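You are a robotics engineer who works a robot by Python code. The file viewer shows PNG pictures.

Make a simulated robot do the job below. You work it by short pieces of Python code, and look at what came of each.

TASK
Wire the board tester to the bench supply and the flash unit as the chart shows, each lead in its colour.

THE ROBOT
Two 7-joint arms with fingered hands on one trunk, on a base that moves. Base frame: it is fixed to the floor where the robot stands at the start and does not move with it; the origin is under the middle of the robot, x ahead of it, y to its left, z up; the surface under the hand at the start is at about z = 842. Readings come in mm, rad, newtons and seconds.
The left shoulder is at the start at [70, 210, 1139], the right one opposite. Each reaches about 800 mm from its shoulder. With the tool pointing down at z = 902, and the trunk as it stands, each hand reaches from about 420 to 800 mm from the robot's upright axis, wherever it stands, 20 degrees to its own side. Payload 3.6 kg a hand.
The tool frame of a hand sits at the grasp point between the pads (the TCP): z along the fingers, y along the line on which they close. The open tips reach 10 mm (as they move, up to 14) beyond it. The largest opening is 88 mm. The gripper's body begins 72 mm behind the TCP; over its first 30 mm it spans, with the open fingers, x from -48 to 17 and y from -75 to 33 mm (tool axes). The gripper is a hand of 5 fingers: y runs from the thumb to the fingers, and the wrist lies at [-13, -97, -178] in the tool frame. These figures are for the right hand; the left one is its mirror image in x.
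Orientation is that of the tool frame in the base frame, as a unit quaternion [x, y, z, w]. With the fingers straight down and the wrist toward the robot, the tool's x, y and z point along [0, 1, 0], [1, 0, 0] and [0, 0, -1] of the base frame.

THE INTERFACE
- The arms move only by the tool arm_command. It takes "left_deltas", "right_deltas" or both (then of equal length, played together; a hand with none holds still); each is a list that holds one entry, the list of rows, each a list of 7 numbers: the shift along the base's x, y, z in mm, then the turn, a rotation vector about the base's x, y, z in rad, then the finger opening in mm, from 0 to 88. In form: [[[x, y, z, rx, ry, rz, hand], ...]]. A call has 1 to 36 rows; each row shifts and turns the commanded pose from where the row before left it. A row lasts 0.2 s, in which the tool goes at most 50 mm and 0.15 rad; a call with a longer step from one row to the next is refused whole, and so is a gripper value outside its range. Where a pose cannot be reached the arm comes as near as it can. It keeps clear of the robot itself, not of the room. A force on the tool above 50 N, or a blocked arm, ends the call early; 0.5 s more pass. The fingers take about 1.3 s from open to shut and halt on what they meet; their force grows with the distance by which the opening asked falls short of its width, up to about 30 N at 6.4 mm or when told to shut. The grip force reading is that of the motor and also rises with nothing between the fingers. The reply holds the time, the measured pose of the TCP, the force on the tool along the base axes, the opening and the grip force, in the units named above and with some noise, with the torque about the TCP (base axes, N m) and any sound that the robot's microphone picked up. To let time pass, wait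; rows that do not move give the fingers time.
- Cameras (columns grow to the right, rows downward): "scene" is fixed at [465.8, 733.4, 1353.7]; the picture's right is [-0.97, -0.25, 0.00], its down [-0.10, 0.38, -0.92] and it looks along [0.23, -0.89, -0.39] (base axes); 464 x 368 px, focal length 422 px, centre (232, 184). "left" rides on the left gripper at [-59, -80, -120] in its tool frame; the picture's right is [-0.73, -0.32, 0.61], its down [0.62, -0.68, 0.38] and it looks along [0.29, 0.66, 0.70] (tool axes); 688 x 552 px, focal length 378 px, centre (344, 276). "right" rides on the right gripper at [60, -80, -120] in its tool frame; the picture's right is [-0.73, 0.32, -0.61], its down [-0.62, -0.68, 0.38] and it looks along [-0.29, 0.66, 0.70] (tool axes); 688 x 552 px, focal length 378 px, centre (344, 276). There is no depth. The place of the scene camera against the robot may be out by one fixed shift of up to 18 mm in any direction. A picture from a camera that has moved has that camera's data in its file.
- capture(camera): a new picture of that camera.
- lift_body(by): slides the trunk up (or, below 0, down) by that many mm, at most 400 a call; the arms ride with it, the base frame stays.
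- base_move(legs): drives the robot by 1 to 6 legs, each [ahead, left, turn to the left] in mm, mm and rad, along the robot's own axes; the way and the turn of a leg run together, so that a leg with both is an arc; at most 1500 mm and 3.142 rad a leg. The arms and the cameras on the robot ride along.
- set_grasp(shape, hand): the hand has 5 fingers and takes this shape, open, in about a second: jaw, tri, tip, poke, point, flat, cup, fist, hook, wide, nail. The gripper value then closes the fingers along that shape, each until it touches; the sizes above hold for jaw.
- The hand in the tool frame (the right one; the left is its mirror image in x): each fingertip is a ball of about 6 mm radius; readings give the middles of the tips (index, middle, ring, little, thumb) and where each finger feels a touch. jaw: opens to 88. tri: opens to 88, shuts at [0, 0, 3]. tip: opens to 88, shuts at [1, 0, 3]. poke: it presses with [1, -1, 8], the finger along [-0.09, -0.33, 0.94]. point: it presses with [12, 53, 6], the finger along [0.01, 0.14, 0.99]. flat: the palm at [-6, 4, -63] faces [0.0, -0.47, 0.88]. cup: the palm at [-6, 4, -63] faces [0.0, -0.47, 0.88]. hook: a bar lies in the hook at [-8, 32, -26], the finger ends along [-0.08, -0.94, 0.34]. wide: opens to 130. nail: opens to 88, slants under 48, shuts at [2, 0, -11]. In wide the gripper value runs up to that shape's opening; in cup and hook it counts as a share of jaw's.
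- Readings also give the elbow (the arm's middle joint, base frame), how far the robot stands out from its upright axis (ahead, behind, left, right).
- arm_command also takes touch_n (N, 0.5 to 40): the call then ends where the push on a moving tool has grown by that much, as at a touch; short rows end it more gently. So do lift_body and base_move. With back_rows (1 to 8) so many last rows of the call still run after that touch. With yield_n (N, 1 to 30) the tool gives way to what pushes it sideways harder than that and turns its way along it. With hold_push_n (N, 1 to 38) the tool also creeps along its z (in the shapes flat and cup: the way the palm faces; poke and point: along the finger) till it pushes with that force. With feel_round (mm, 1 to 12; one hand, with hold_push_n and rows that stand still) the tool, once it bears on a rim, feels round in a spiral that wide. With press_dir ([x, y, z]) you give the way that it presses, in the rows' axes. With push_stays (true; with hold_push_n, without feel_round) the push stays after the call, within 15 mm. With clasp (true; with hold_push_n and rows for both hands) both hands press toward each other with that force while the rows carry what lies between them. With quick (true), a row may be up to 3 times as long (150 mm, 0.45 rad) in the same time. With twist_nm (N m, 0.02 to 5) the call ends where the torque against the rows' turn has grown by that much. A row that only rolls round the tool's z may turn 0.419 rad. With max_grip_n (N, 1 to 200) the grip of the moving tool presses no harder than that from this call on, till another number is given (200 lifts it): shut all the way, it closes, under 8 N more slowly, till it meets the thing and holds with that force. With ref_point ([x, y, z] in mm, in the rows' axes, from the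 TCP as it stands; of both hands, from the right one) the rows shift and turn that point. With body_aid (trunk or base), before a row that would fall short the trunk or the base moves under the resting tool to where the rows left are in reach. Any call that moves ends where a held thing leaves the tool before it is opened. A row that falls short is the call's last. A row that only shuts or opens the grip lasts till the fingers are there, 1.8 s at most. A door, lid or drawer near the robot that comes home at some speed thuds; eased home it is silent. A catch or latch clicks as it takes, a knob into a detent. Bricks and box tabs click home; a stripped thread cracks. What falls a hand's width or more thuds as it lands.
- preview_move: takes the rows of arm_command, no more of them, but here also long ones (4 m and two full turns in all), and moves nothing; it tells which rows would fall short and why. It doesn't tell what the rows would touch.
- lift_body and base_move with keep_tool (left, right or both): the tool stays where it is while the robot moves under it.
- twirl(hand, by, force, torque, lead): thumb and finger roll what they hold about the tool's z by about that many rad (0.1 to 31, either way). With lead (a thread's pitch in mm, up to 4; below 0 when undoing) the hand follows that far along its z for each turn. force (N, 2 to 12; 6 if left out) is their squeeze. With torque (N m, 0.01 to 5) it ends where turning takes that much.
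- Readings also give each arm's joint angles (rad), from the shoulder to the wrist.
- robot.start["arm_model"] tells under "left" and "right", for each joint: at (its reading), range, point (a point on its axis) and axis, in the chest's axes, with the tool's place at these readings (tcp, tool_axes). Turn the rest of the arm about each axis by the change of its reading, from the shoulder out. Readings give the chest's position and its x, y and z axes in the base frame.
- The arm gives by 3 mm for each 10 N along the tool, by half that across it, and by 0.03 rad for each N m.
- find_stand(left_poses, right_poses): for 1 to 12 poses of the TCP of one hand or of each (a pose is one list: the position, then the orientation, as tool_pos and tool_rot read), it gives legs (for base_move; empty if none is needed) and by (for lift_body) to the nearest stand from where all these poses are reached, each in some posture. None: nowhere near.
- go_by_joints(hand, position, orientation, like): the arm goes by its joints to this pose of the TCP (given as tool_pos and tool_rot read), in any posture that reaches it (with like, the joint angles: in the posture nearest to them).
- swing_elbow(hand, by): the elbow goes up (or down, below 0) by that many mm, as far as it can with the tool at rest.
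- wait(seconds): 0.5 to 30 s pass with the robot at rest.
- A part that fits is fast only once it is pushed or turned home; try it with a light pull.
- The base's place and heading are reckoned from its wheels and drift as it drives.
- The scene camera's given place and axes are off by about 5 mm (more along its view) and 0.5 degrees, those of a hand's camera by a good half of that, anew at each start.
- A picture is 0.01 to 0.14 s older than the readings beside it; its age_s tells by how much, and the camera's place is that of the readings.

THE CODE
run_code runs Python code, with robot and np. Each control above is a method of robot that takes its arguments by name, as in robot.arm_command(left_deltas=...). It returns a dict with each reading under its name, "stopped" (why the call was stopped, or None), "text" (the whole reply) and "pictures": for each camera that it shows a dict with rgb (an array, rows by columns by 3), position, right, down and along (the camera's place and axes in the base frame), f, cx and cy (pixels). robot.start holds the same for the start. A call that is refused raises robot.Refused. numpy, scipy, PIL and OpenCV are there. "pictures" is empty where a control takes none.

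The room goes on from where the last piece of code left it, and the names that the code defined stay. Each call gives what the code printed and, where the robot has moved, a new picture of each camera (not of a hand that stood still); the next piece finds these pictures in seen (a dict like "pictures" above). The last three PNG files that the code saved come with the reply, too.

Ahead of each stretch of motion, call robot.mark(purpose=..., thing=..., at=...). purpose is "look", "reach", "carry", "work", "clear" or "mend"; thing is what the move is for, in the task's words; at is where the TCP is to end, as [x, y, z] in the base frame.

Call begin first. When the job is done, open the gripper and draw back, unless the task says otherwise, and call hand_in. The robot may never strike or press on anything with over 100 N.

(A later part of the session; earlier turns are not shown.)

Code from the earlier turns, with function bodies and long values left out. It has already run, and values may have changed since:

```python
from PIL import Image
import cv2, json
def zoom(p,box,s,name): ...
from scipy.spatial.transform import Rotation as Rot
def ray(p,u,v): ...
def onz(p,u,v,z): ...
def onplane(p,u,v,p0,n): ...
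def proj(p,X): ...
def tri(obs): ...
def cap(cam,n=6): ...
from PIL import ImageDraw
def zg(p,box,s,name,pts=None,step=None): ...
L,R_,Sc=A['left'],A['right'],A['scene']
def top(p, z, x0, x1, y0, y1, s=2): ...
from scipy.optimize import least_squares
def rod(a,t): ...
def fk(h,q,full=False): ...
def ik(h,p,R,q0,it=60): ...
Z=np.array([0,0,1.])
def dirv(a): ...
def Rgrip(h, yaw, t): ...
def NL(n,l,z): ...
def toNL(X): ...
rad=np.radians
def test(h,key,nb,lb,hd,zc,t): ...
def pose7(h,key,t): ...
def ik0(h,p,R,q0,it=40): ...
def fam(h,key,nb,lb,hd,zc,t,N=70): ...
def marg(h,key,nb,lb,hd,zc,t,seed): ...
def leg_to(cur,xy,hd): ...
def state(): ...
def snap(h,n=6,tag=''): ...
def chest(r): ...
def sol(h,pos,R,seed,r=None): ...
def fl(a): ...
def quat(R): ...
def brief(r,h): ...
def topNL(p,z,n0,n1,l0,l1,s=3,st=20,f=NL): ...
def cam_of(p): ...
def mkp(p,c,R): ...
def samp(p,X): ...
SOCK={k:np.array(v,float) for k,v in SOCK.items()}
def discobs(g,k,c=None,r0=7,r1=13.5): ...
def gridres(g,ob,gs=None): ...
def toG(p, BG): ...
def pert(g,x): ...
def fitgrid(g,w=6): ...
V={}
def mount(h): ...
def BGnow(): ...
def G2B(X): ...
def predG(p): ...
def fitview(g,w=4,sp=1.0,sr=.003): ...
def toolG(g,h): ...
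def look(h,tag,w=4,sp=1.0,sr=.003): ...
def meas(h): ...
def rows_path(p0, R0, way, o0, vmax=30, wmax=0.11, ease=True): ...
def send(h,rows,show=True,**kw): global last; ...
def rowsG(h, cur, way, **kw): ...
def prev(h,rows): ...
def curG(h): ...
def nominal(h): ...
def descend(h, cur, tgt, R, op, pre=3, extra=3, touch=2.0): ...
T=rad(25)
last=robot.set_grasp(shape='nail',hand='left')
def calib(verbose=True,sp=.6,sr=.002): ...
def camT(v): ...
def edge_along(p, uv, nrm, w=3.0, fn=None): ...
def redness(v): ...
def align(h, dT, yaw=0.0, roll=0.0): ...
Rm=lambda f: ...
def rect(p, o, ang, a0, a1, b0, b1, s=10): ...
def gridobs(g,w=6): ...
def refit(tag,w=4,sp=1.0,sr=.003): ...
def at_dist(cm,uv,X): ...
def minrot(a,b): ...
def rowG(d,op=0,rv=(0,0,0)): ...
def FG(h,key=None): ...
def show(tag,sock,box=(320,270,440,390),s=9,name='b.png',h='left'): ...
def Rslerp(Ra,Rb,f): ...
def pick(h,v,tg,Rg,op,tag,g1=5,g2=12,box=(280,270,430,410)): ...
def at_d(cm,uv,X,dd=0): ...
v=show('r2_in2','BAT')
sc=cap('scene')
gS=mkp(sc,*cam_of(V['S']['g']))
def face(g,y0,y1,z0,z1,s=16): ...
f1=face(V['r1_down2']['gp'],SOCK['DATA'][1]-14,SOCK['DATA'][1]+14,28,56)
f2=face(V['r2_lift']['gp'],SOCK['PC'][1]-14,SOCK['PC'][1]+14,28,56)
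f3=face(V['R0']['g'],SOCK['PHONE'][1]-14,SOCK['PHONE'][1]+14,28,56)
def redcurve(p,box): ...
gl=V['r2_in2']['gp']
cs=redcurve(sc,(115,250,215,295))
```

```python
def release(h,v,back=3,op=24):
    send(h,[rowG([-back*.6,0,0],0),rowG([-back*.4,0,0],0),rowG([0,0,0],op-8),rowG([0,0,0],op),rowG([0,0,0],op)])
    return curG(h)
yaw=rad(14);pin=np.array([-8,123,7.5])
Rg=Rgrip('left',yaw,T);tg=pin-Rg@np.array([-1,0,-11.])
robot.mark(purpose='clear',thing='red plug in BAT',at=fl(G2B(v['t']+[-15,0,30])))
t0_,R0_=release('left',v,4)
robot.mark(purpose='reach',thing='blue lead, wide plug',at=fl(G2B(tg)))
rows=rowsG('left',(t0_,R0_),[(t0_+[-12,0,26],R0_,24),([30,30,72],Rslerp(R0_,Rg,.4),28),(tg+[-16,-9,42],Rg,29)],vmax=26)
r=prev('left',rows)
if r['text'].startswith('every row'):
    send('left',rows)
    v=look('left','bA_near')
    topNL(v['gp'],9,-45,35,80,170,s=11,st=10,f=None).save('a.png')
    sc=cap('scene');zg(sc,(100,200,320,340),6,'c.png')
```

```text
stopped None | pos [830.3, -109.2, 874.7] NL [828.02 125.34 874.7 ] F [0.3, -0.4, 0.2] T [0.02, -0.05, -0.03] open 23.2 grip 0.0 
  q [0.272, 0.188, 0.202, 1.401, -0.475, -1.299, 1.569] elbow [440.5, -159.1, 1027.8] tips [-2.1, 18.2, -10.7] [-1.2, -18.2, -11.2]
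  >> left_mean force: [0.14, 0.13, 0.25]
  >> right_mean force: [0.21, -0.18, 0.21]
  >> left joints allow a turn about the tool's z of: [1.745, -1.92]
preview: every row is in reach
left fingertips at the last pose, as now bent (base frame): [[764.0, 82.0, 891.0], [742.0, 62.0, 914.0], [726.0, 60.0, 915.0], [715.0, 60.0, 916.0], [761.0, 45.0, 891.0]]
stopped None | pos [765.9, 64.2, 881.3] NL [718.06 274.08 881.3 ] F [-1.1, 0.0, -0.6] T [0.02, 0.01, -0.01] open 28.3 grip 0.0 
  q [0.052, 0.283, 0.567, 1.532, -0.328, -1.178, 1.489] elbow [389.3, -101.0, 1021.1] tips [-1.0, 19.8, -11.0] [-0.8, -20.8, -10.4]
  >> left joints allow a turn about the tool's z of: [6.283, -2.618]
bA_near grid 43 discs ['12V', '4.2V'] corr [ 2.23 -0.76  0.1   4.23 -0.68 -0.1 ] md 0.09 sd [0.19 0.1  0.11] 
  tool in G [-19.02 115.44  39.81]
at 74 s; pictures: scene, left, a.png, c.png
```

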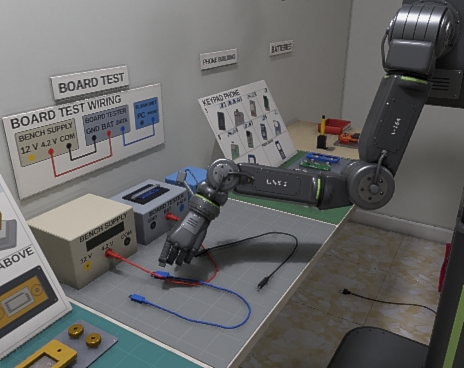

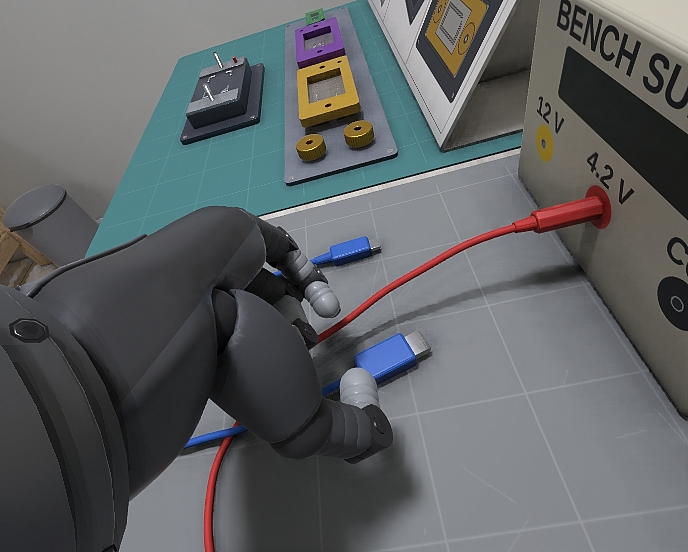

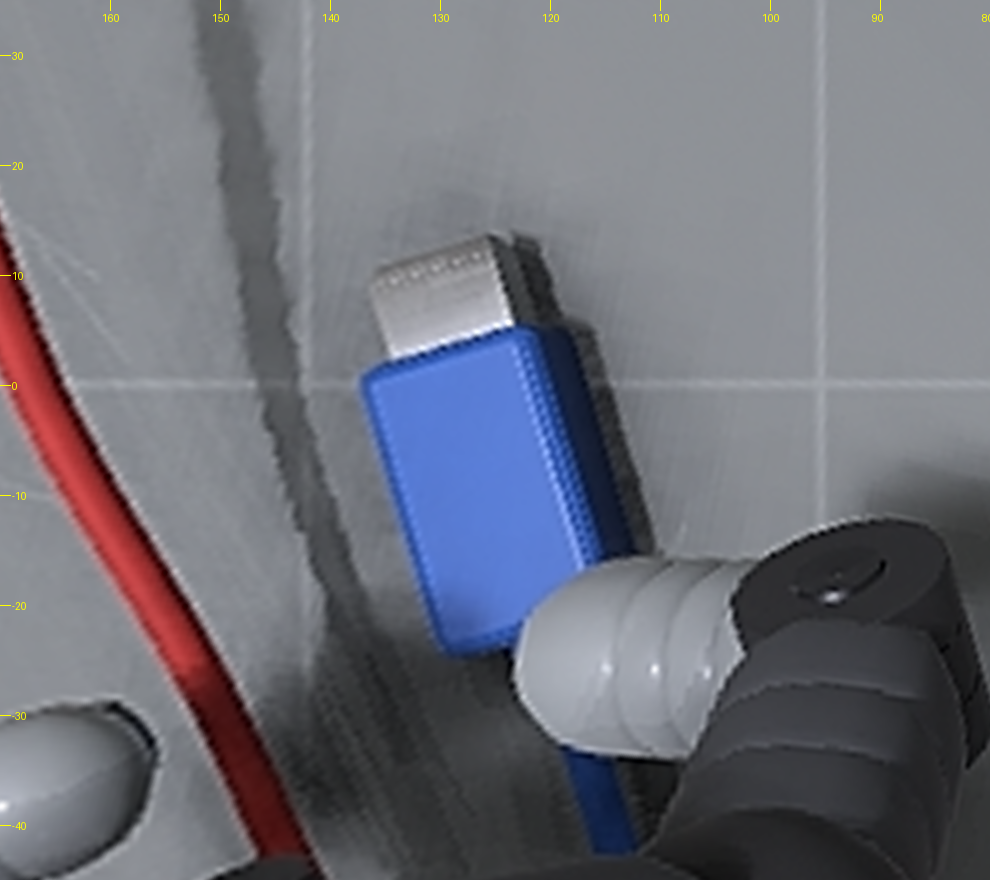

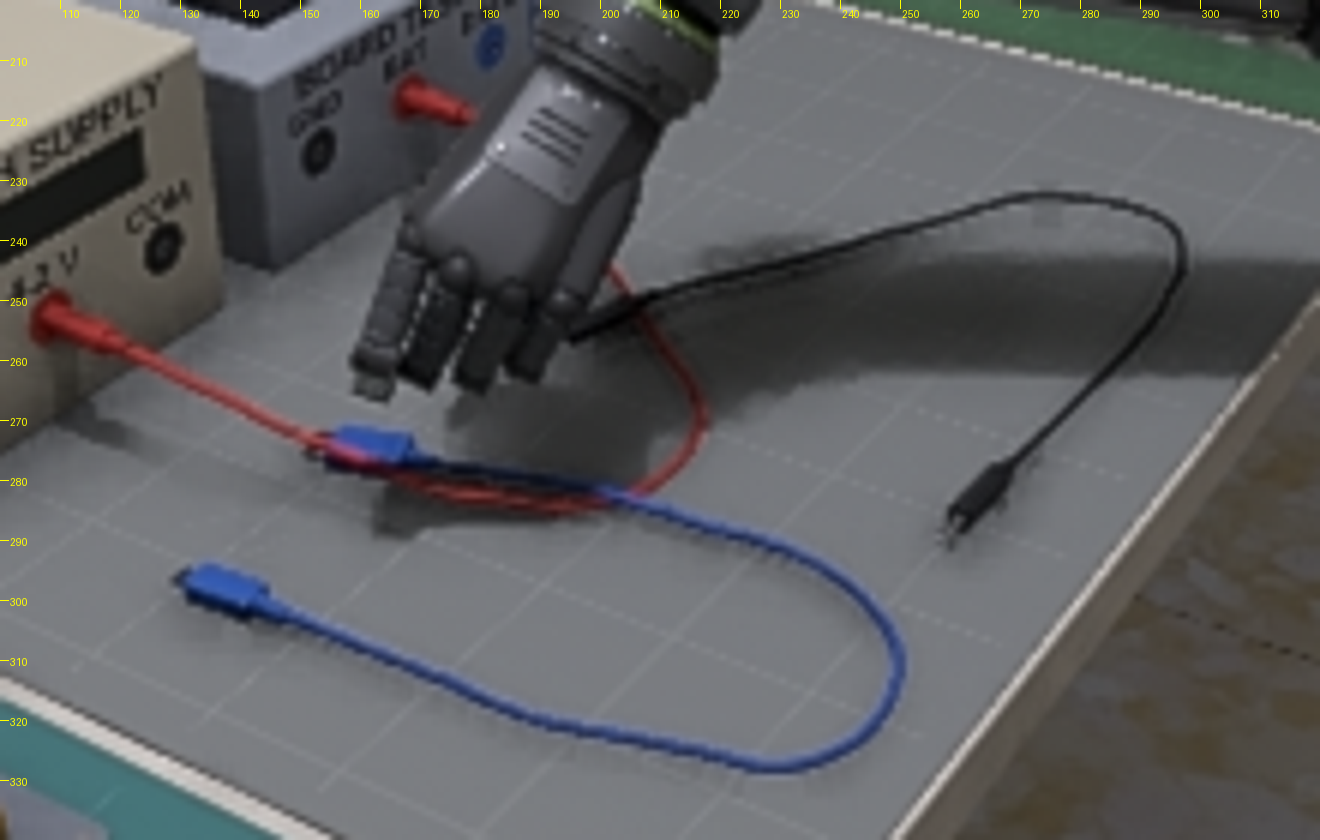

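```python
from scipy.spatial import ConvexHull
# plug frame: origin at the middle of the body's front face, x along the plug, z up
def box_pts(L,W,H,r,x0=0):
    sp=np.array([[np.cos(a)*np.cos(b),np.sin(a)*np.cos(b),np.sin(b)] for a in np.arange(12)*np.pi/6 for b in(-1.05,-.52,0,.52,1.05)]+[[0,0,1],[0,0,-1]])
    cs=np.array([[x,y,z] for x in(x0-L+r,x0-r) for y in(-W/2+r,W/2-r) for z in(-H/2+r,H/2-r)])
    return (cs[:,None]+r*sp[None]).reshape(-1,3)
def sil_samples(cam,P,c,R,step=2.5):
    uv=proj(cam,c+P@R.T);hv=ConvexHull(uv).vertices;out=[];carry=0
    for i,j in zip(hv,np.roll(hv,-1)):
        e=uv[j]-uv[i];Ln=np.linalg.norm(e);n=np.array([e[1],-e[0]])/Ln
        while carry<Ln:
            f=carry/Ln;out.append((i,j,f,n));carry+=step
        carry-=Ln
    I=np.array([o[0] for o in out]);J=np.array([o[1] for o in out]);Fq=np.array([o[2] for o in out]);N=np.array([o[3] for o in out])
    return I,J,Fq,N
def blue_edges(p,uv,N,w):
    s=np.arange(-w-2.5,w+2.51,.1);Pp=uv[:,None,:]+s[None,:,None]*N[:,None,:]-.5
    v=cv2.remap(p['rgb'].astype(np.float32),Pp[...,0].astype(np.float32),Pp[...,1].astype(np.float32),cv2.INTER_CUBIC)
    ch=v[...,2]-v[...,0];nb=ch/(v[...,2]+v[...,0]+10);off=np.zeros(len(uv));ok=np.zeros(len(uv),bool)
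    for i in range(len(uv)):
        k=[k for k in range(25,len(s)-25) if nb[i,k]>=.22>nb[i,k+1]]
        if not k: continue
        k=min(k,key=lambda k:abs(s[k]));a,b=ch[i,k-22:k-14].mean(),ch[i,k+14:k+22].mean()
        if a-b<15 or nb[i,k+14:k+22].mean()>.15: continue
        off[i]=s[k-15]+np.clip((ch[i,k-15:k+15]-b)/(a-b),-.2,1.2).sum()*.1;ok[i]=True
    return off,ok
def fitbox(cams,c,R,dims,free,extra=None,ws=(5,3,1.5,1.2),mask=None):
    # free: prior sds for [dx,dy,dz (plug axes), rx,ry,rz, L,W,H,r]
    free=np.array(free,float);x=np.zeros(10);dims=np.array(dims,float)
    def st(x): return c+R@x[:3],R@Rot.from_rotvec(x[3:6]).as_matrix(),dims+x[6:]
    for w in ws:
        cc,RR,dd=st(x);P=box_pts(*dd);ob=[]
        for cam in cams:
            I,J,Fq,N=sil_samples(cam,P,cc,RR);Xs=P[I]*(1-Fq[:,None])+P[J]*Fq[:,None];uv=proj(cam,cc+Xs@RR.T)
            off,ok=blue_edges(cam,uv,N,w)
            if mask is not None: ok&=mask(uv)
            ob.append((I[ok],J[ok],Fq[ok],N[ok],(uv+off[:,None]*N)[ok]))
        def F(x):
            cc,RR,dd=st(x);P=box_pts(*dd);o=[]
            for cam,(I,J,Fq,N,m) in zip(cams,ob):
                o.append(((proj(cam,cc+(P[I]*(1-Fq[:,None])+P[J]*Fq[:,None])@RR.T)-m)*N).sum(1)/.35)
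            o=np.concatenate(o);o=np.sign(o)*np.sqrt(np.log1p(o**2)) if w<4 else np.sign(o)*np.sqrt(2*(np.sqrt(1+o**2)-1))
            return np.r_[o,x/free,extra(cc,RR,dd) if extra else []]
        f=least_squares(F,x,x_scale=np.minimum(free,[1,1,1,.03,.03,.03,1,1,1,1]));x=f.x
    sd=np.sqrt(np.diag(np.linalg.inv(f.jac.T@f.jac)))
    return (*st(x),sd,ob)
def drawbox(cam,c,R,dims,shell,box,s,name,ob=None,more=None):
    zg(cam,box,s,name,pts=more);im=Image.open(name);d=ImageDraw.Draw(im);T_=lambda uv:[((u-box[0])*s,(v-box[1])*s) for u,v in uv]
    uv=proj(cam,c+box_pts(*dims)@R.T);hv=ConvexHull(uv).vertices;d.line(T_(uv[np.r_[hv,hv[0]]]),fill=(255,255,0))
    l,w,h=shell
    for z in(h/2,-h/2): d.line(T_(proj(cam,c+np.array([[0,w/2,z],[l,w/2,z],[l,-w/2,z],[0,-w/2,z]])@R.T)),fill=(0,255,0) if z>0 else (255,0,255))
    if ob is not None:
        for q in T_(ob[4]): d.ellipse([q[0]-1.5,q[1]-1.5,q[0]+1.5,q[1]+1.5],fill=(255,0,0))
    im.save(name)
def ypr(R): return np.degrees(Rot.from_matrix(R).as_euler('ZYX'))*[1,-1,1]
E=1e-4
c0,R0p,dA,sd,ob=fitbox([V['L0']['g'],V['R0']['g'],V['r1_pre']['gp']],np.array([7.,130.5,4]),rod(Z,0),[28,16.5,8,1.5],[5,5,2,.02,.02,.1,3,2,2,.5],extra=lambda c,R,d:[(c[2]-d[2]/2)/.1])
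print(c0,ypr(R0p),dA,sd)
drawbox(V['r1_pre']['gp'],c0,R0p,dA,(10,12,4.5),(180,450,320,552),7,'b.png',ob[2])
cA,RA,_,sd,ob=fitbox([v['gp']],np.array([3.,128,dA[2]/2]),rod(Z,rad(17)),dA,[5,5,.2,.01,.01,.1,E,E,E,E])
print(cA,ypr(RA),sd)
drawbox(v['gp'],cA,RA,dA,(10,12,4.5),(340,315,450,400),9,'a.png',ob[0])
```

```text
[  3.34 129.42   5.13] [-1.21 -0.77  0.08] [27.55 16.5  10.21  1.89] [0.16 0.06 0.12 0.01 0.01 0.   0.27 0.13 0.22 0.24]
[  3.49 129.84   5.23] [16.76 -0.36  0.03] [0.06 0.12 0.18 0.01 0.01 0.01 0.   0.   0.   0.  ]
at 74 s; pictures: b.png, a.png
```

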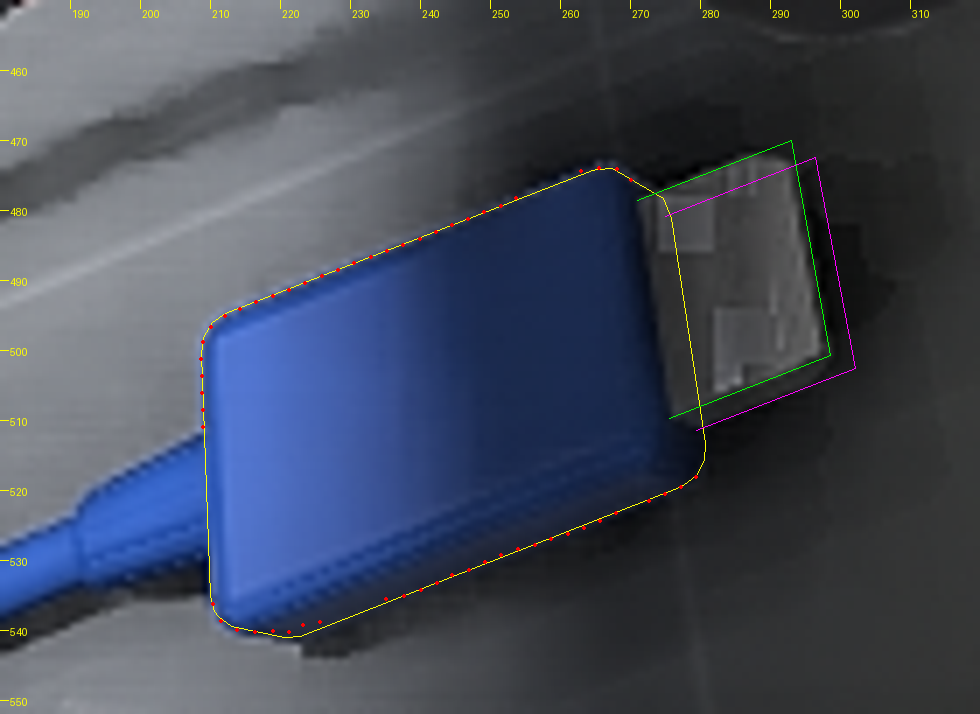

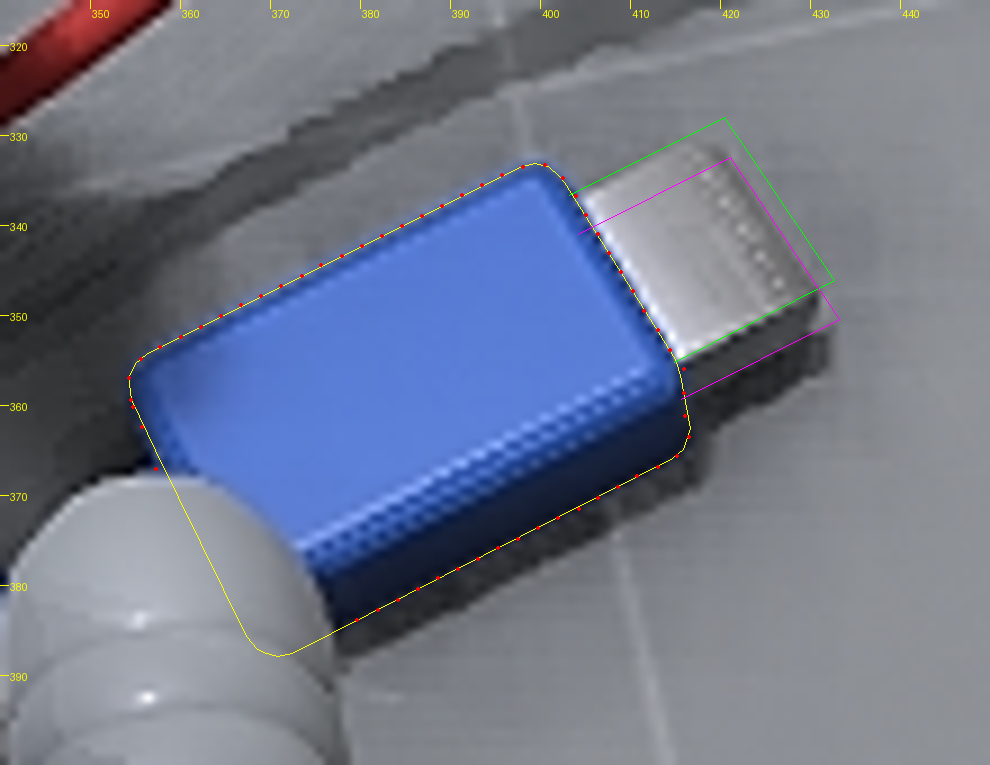

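```python
dA=np.array([27.6,16.4,10.2,1.9]);shA=(9,12,4.5)
yaw=rad(16.8);pin=cA-dirv(yaw)*15.5;pin[2]=7.5;lf=dirv(yaw+np.pi/2)
Rg=Rgrip('left',yaw,T);tg=pin-Rg@np.array([-1,0,-11.])
send('left',rowsG('left',(v['t'],v['R']),[(tg+Z*22-lf*4.5,Rg,27),(tg+Z*12-lf*4.5,Rg,27),(tg+Z*6-lf*.5,Rg,27)],vmax=7),touch_n=5)
v=look('left','bA_low');v['skip']=True
zg(v['p'],(270,250,450,430),6,'a.png')
```

```text
stopped None | pos [780.1, 71.3, 842.8] NL [729.73 284.84 842.8 ] F [-0.4, 0.3, 1.2] T [0.03, -0.01, -0.01] open 27.9 grip 0.1 
  q [0.14, 0.288, 0.553, 1.314, -0.422, -1.079, 1.597] elbow [412.1, -107.8, 1025.7] tips [-1.0, 19.8, -11.0] [-0.8, -19.2, -10.7]
  >> left joints allow a turn about the tool's z of: [2.793, -1.745]
bA_low grid 42 discs ['12V', '4.2V'] corr [ 1.76 -1.    0.66  4.46 -1.13  0.23] md 0.05 sd [0.08 0.06 0.08] 
  tool in G [ -6.2  125.49   2.56]
at 77 s; pictures: scene, left, a.png
```

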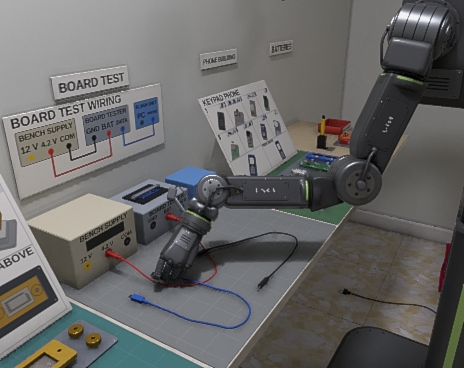

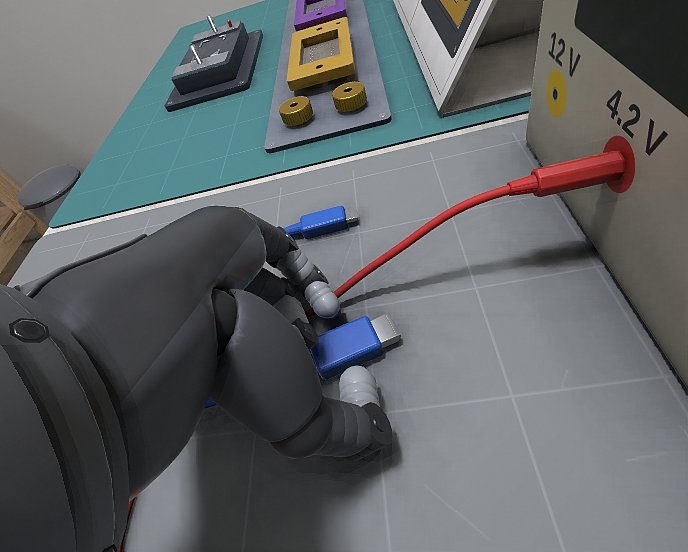

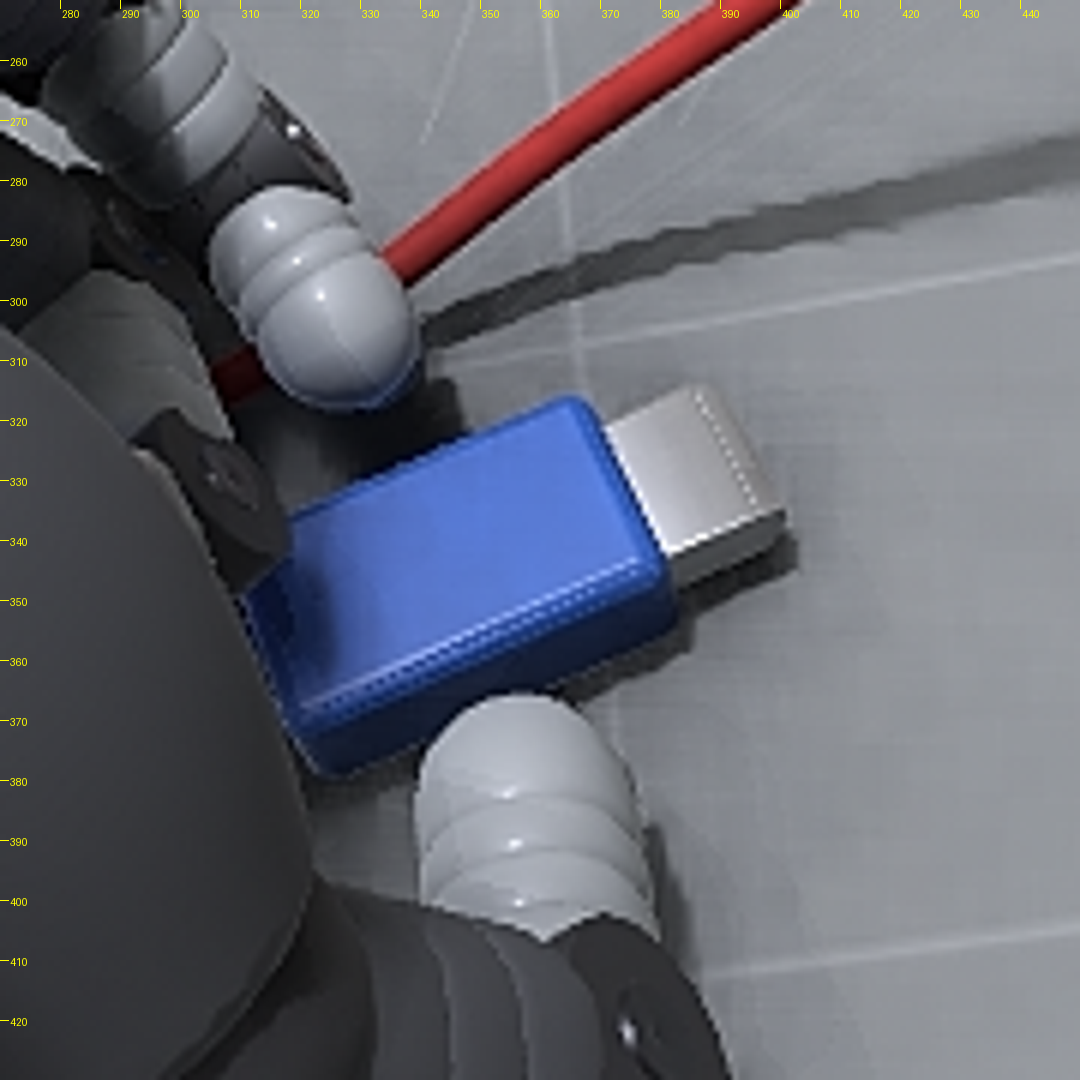

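```python
va=pick('left',v,tg,Rg,27,'bA_grip')
c1,R1,_,sd,ob=fitbox([va['gp']],cA,RA,dA,[3,3,.5,.04,.04,.1,E,E,E,E]);print(c1,ypr(R1),sd)
drawbox(va['gp'],c1,R1,dA,shA,(290,280,420,400),8,'b.png',ob[0])
```

```text
stopped stopped in row 8 (left hand): the force on the tool changed by as much as was asked; the commanded pose now lies on the row's line, as far along as the tool got | pos [778.8, 71.3, 838.6] NL [728.48 284.48 838.6 ] F [1.0, -0.4, 1.7] T [0.06, -0.03, 0.0] open 27.1 grip 0.0 
  q [0.136, 0.286, 0.555, 1.302, -0.424, -1.063, 1.602] elbow [413.8, -106.2, 1022.9] tips [-2.4, 20.7, -10.0] [-0.8, -19.2, -10.7]
  >> left joints allow a turn about the tool's z of: [2.793, -1.571]
  >> stopped in row 8 (left hand): the force on the tool changed by as much as was asked; the commanded pose now lies on the row's line, as far along as the tool got
stopped None | pos [778.4, 72.4, 838.0] NL [727.79 285.42 838.  ] F [0.6, 1.5, 2.7] T [0.08, 0.01, -0.02] open 27.1 grip 0.2 
  q [0.138, 0.288, 0.555, 1.297, -0.426, -1.059, 1.604] elbow [413.8, -106.2, 1022.9] tips [-0.5, 21.2, -9.9] [-0.8, -19.2, -10.7]
  >> left_mean force: [0.96, 0.27, 1.52]
  >> right_mean force: [0.06, 0.11, 0.33]
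  >> left joints allow a turn about the tool's z of: [2.793, -1.571]
stopped None | pos [778.9, 71.5, 838.0] NL [728.52 284.7  838.  ] F [-0.4, 0.6, 2.3] T [0.03, -0.01, -0.02] open 13.1 grip 4.9 
  q [0.136, 0.286, 0.557, 1.297, -0.428, -1.059, 1.604] elbow [413.8, -106.2, 1022.9] tips [-3.3, 11.9, -10.8] [-1.6, -13.2, -12.5]
  >> left_mean force: [-0.88, 1.05, 2.21]
  >> left_touch: [[-1.7, 6.2, -10.6], -, -, -, [-2.2, -10.5, -11.3]]
  >> right_mean force: [0.1, -0.21, 0.14]
  >> left joints allow a turn about the tool's z of: [2.793, -1.571]
stopped None | pos [779.3, 71.5, 838.3] NL [728.91 284.81 838.3 ] F [0.0, 0.9, 3.2] T [0.02, 0.01, -0.01] open 11.6 grip 12.2 
  q [0.136, 0.286, 0.557, 1.297, -0.428, -1.059, 1.604] elbow [413.8, -106.2, 1022.9] tips [-2.4, 12.3, -10.1] [-2.2, -14.0, -10.9]
  >> left_mean force: [-0.2, 1.41, 3.2]
  >> left_touch: [[-0.1, 7.3, -6.1], -, -, -, [-0.2, -9.6, -8.3]]
  >> right_mean force: [0.12, -0.12, 0.29]
  >> left joints allow a turn about the tool's z of: [2.793, -1.571]
bA_grip grid 45 discs ['12V', '4.2V'] corr [ 1.57 -0.59  0.29  6.02 -2.59 -1.05] md 0.04 sd [0.07 0.05 0.08] 
  tool in G [ -8.76 126.56  -3.15]
[  4.22 129.1    5.62] [15.37 -0.77  0.56] [0.04 0.21 0.34 0.03 0.01 0.01 0.   0.   0.   0.  ]
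at 83 s; pictures: scene, left, a.png, b.png
```

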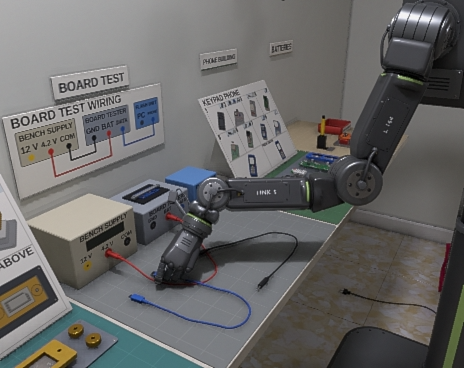

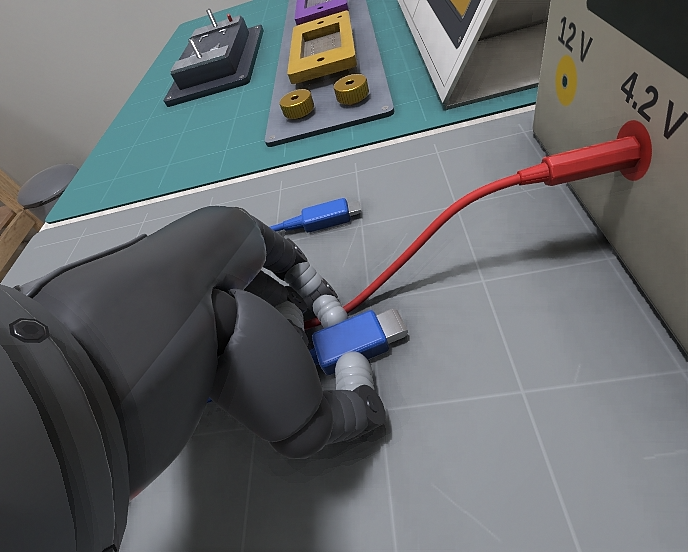

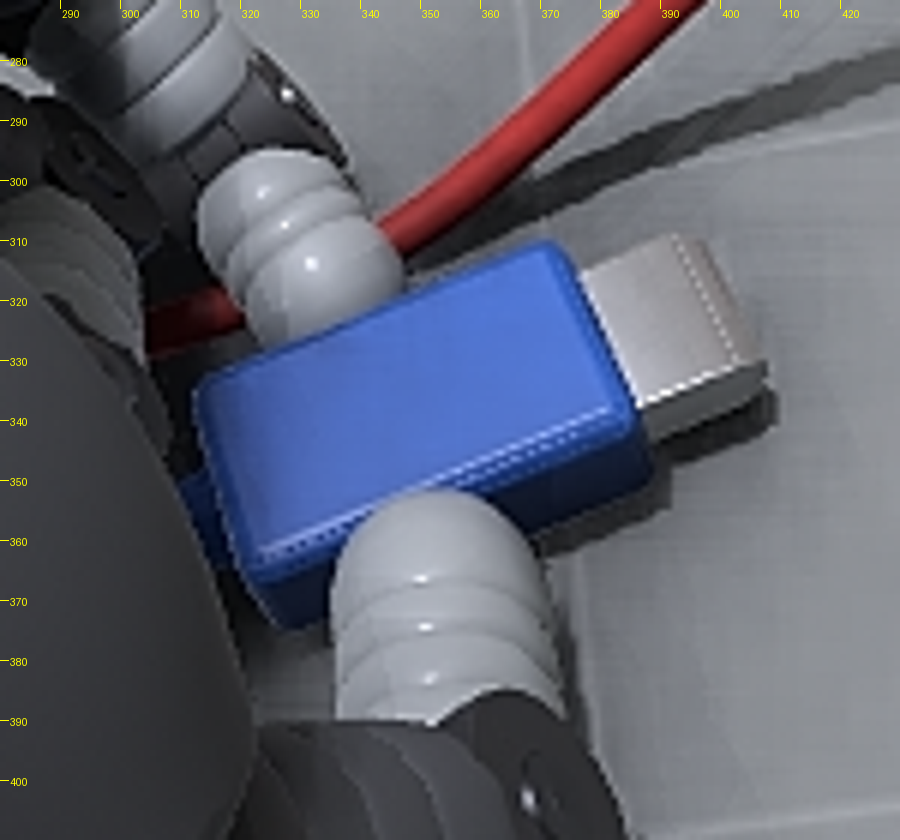

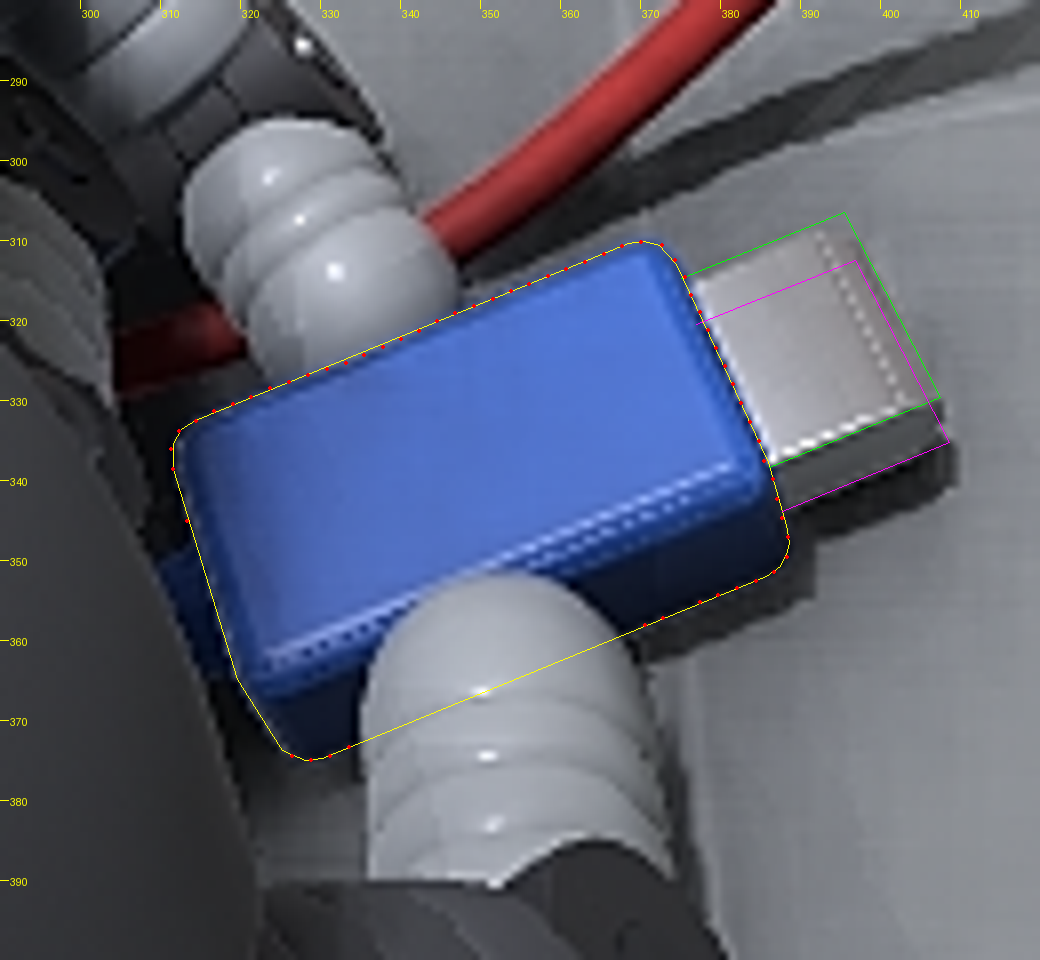

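```python
c1,R1,_,sd,ob=fitbox([va['gp']],np.r_[c1[:2],5.1],rod(Z,rad(15.4)),dA,[3,3,.1,.01,.005,.1,E,E,E,E]);print(c1,ypr(R1))
ta,Ra=toolG(va['gp'],'left');cT=Ra.T@(c1-ta);RT=Ra.T@R1;print(cT,RT)
def inspose(sock,gap,cT,RT,shell):
    R=RT.T;return SOCK[sock]-[shell+gap,0,0]-R@cT,R
tgt,Ri=inspose('PHONE',15,cT,RT,9)
way=[(ta+Z*20,Ra,0),([-8,90,105],Rslerp(Ra,Ri,.3),0),([0,-90,125],Ri,0),([35,-210,75],Ri,0),(tgt,Ri,0),(tgt+[28,0,0],Ri,0)]
rows=rowsG('left',(ta,Ra),way,vmax=30);r=prev('left',rows);print(r['text'])
print(last['robot x, y, heading'],last['chest position'],last['trunk travel left (down, up)'])
o,Rb=BGnow();c,Rc=chest(last)
for dy in [0,60,120,180]:
  for dz in [0,60]:
    out=[]
    for pitch in [0,6]:
      for gap in [15,-10]:
        t_,R_=inspose('PHONE',gap,cT,rod(np.array([0,1.,0]),0)@RT@rod(np.array([0,1.,0]),-rad(pitch)),9)
        q,e=ik('left',Rc.T@(G2B(t_)-(c+Rb@[0,-dy,dz])),Rc.T@Rb@R_,[0.27,0.,0.1,1.4,-0.6,-1.3,1.6],80);out.append((round(e,1),q[[1,5]].round(2)))
    print(dy,dz,out)
```

```text
[  4.21 129.39   5.15] [14.84 -0.1   0.17]
[-15.5   -1.02  -1.93] [[-0.91 -0.03 -0.42]
 [-0.04  1.    0.  ]
 [ 0.42  0.02 -0.91]]
preview: left hand would fall short: row 11, 12, 13, 14 (row 11: the arm would meet the robot's body; short by 14.0 mm and 0.0 rad; another posture of the arm reaches the last pose; with body_aid the robot looks for a place from which the rows are in reach)
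left fingertips at the last pose, as now bent (base frame): [[772.0, -283.0, 883.0], [746.0, -288.0, 915.0], [730.0, -287.0, 915.0], [719.0, -285.0, 914.0], [766.0, -307.0, 885.0]]
left hand would fall short: row 11, 12, 13, 14 (row 11: the arm would meet the robot's body; short by 14.0 mm and 0.0 rad; another posture of the arm reaches the last pose; with body_aid the robot looks for a place from which the rows are in reach)
left fingertips at the last pose, as now bent (base frame): [[772.0, -283.0, 883.0], [746.0, -288.0, 915.0], [730.0, -287.0, 915.0], [719.0, -285.0, 914.0], [766.0, -307.0, 885.0]]
[186.0, -359.9, -0.325] [186.9, -361.1, 1307.8] [-844.0, 96.0]
0 0 [(np.float64(0.0), array([-0.28, -1.31])), (np.float64(0.0), array([-0.27, -1.3 ])), (np.float64(0.0), array([-0.33, -1.36])), (np.float64(0.0), array([-0.32, -1.35]))]
0 60 [(np.float64(0.0), array([-0.19, -1.23])), (np.float64(0.0), array([-0.18, -1.22])), (np.float64(0.0), array([-0.24, -1.28])), (np.float64(0.0), array([-0.23, -1.26]))]
60 0 [(np.float64(0.0), array([-0.2 , -1.26])), (np.float64(0.0), array([-0.2 , -1.25])), (np.float64(0.0), array([-0.26, -1.31])), (np.float64(0.0), array([-0.25, -1.29]))]
60 60 [(np.float64(0.0), array([-0.12, -1.17])), (np.float64(0.0), array([-0.11, -1.15])), (np.float64(0.0), array([-0.17, -1.22])), (np.float64(0.0), array([-0.16, -1.2 ]))]
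120 0 [(np.float64(0.0), array([-0.13, -1.2 ])), (np.float64(0.0), array([-0.12, -1.19])), (np.float64(0.0), array([-0.19, -1.25])), (np.float64(0.0), array([-0.18, -1.23]))]
120 60 [(np.float64(0.0), array([-0.04, -1.1 ])), (np.float64(0.0), array([-0.03, -1.09])), (np.float64(0.0), array([-0.09, -1.16])), (np.float64(0.0), array([-0.08, -1.14]))]
180 0 [(np.float64(0.0), array([-0.05, -1.14])), (np.float64(0.0), array([-0.04, -1.12])), (np.float64(0.0), array([-0.12, -1.18])), (np.float64(0.0), array([-0.11, -1.16]))]
180 60 [(np.float64(0.0), array([ 0.05, -1.03])), (np.float64(0.0), array([ 0.06, -1.01])), (np.float64(0.0), array([-0.01, -1.09])), (np.float64(0.0), array([ 0.01, -1.06]))]
at 83 s; pictures: scene
```

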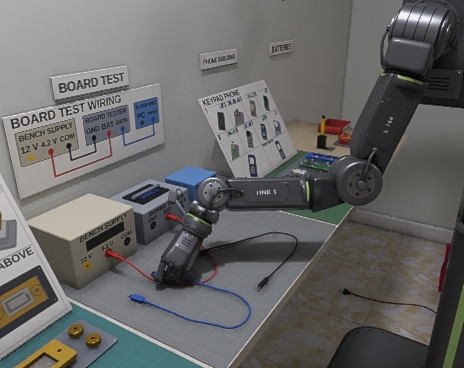

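```python
print('floor bit',toNL(onz(Sc,448,344,0)), 'base corner?',toNL(onz(Sc,345,332,250)))
off=np.array([0,190,-60.])
way=[(ta+Z*30,Ra,0),(np.array([10,-170,90])+off,Ri,0),(tgt+off,Ri,0),(tgt+off+[28,0,0],Ri,0)]
rows=rowsG('left',(ta,Ra),way,vmax=30);r=prev('left',rows)
```

```text
floor bit [ 161.67 -858.95    0.  ] base corner? [ 507.67 -418.54  250.  ]
preview: every row is in reach
left fingertips at the last pose, as now bent (base frame): [[828.0, -101.0, 824.0], [802.0, -106.0, 855.0], [786.0, -105.0, 855.0], [776.0, -104.0, 854.0], [822.0, -125.0, 825.0]]
at 83 s; pictures: scene
```

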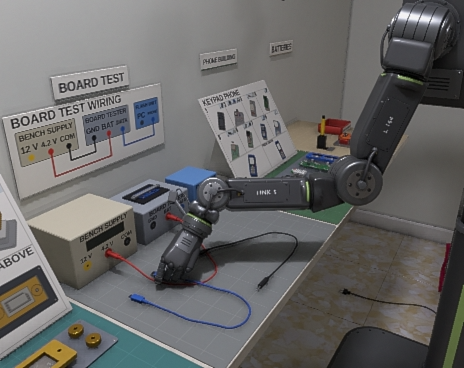

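```python
robot.mark(purpose='carry',thing='blue lead, wide plug to PHONE',at=fl(G2B(tgt)))
send('left',[[0,0,4,0,0,0,0],[0,0,8,0,0,0,0],[0,0,10,0,0,0,0],[0,0,8,0,0,0,0]],max_grip_n=15)
v=look('left','bA_lift');v['skip']=True
c2,R2,_,sd,ob=fitbox([camT(v)],cT,RT,dA,[2,2,2,.1,.1,.1,E,E,E,E]);print(c2-cT,ypr(RT.T@R2),sd)
drawbox(camT(v),c2,R2,dA,shA,(290,280,420,400),8,'b.png',ob[0])
if len(ob[0][0])>40 and np.linalg.norm(c2-cT)<3:
    last=robot.lift_body(by=60)
    hd=last['robot x, y, heading'][2];d=rod(Z,-hd)@(BGnow()[1]@np.array([0,-190,0]))
    last=robot.base_move(legs=[[float(d[0]),float(d[1]),0.0]]);brief(last,'left');print(last['robot x, y, heading'])
    ST=2
    v=look('left','bA_base',w=9,sp=8,sr=.015)
    zg(v['p'],(0,0,688,552),2,'a.png',pts=np.r_[v['ob'][:,3:],[proj(v['gp'],SOCK[k]) for k in SOCK]])
```

```text
stopped None | pos [778.0, 72.0, 867.5] NL [727.52 284.93 867.5 ] F [0.0, 0.3, -0.5] T [-0.02, 0.0, 0.0] open 10.9 grip 15.5 
  q [0.129, 0.286, 0.571, 1.407, -0.398, -1.148, 1.545] elbow [409.7, -104.5, 1023.9] tips [-2.4, 12.3, -10.1] [-2.2, -14.0, -10.9]
  >> left_touch: [[-0.5, 6.9, -6.9], -, -, -, [0.8, -10.4, -8.0]]
  >> left joints allow a turn about the tool's z of: [3.142, -1.92]
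bA_lift grid 34 discs ['12V', '4.2V'] corr [ 0.61 -0.73 -0.09  4.75  0.78 -0.45] md 0.04 sd [0.18 0.08 0.1 ] 
  tool in G [ -9.04 126.53  26.06]
[-0.13 -0.69 -0.06] [-0.96 -0.71 -0.99] [0.03 0.24 0.43 0.04 0.01 0.01 0.   0.   0.   0.  ]
stopped None | pos [722.5, -109.0, 928.2] NL [724.39  95.63 928.2 ] F [-0.1, -0.4, -0.7] T [0.01, -0.03, 0.03] open 10.9 grip 14.9 
  q [0.129, 0.288, 0.569, 1.407, -0.394, -1.15, 1.545] elbow [349.0, -286.5, 1082.3] tips [-2.4, 12.3, -10.1] [-2.2, -14.0, -10.9]
  >> left_touch: [[-0.6, 7.4, -7.2], -, -, -, [-0.3, -10.2, -8.7]]
[128.6, -538.5, -0.326]
bA_base grid 144 discs ['COM', 'GND', 'BAT', 'DATA'] corr [ 2.17 -3.88 -0.78  3.83 -1.68 -1.71] md 0.09 sd [0.09 0.05 0.08] 
  tool in G [ -9.39 -65.15  86.02]
at 88 s; pictures: scene, right, left, b.png, a.png
```

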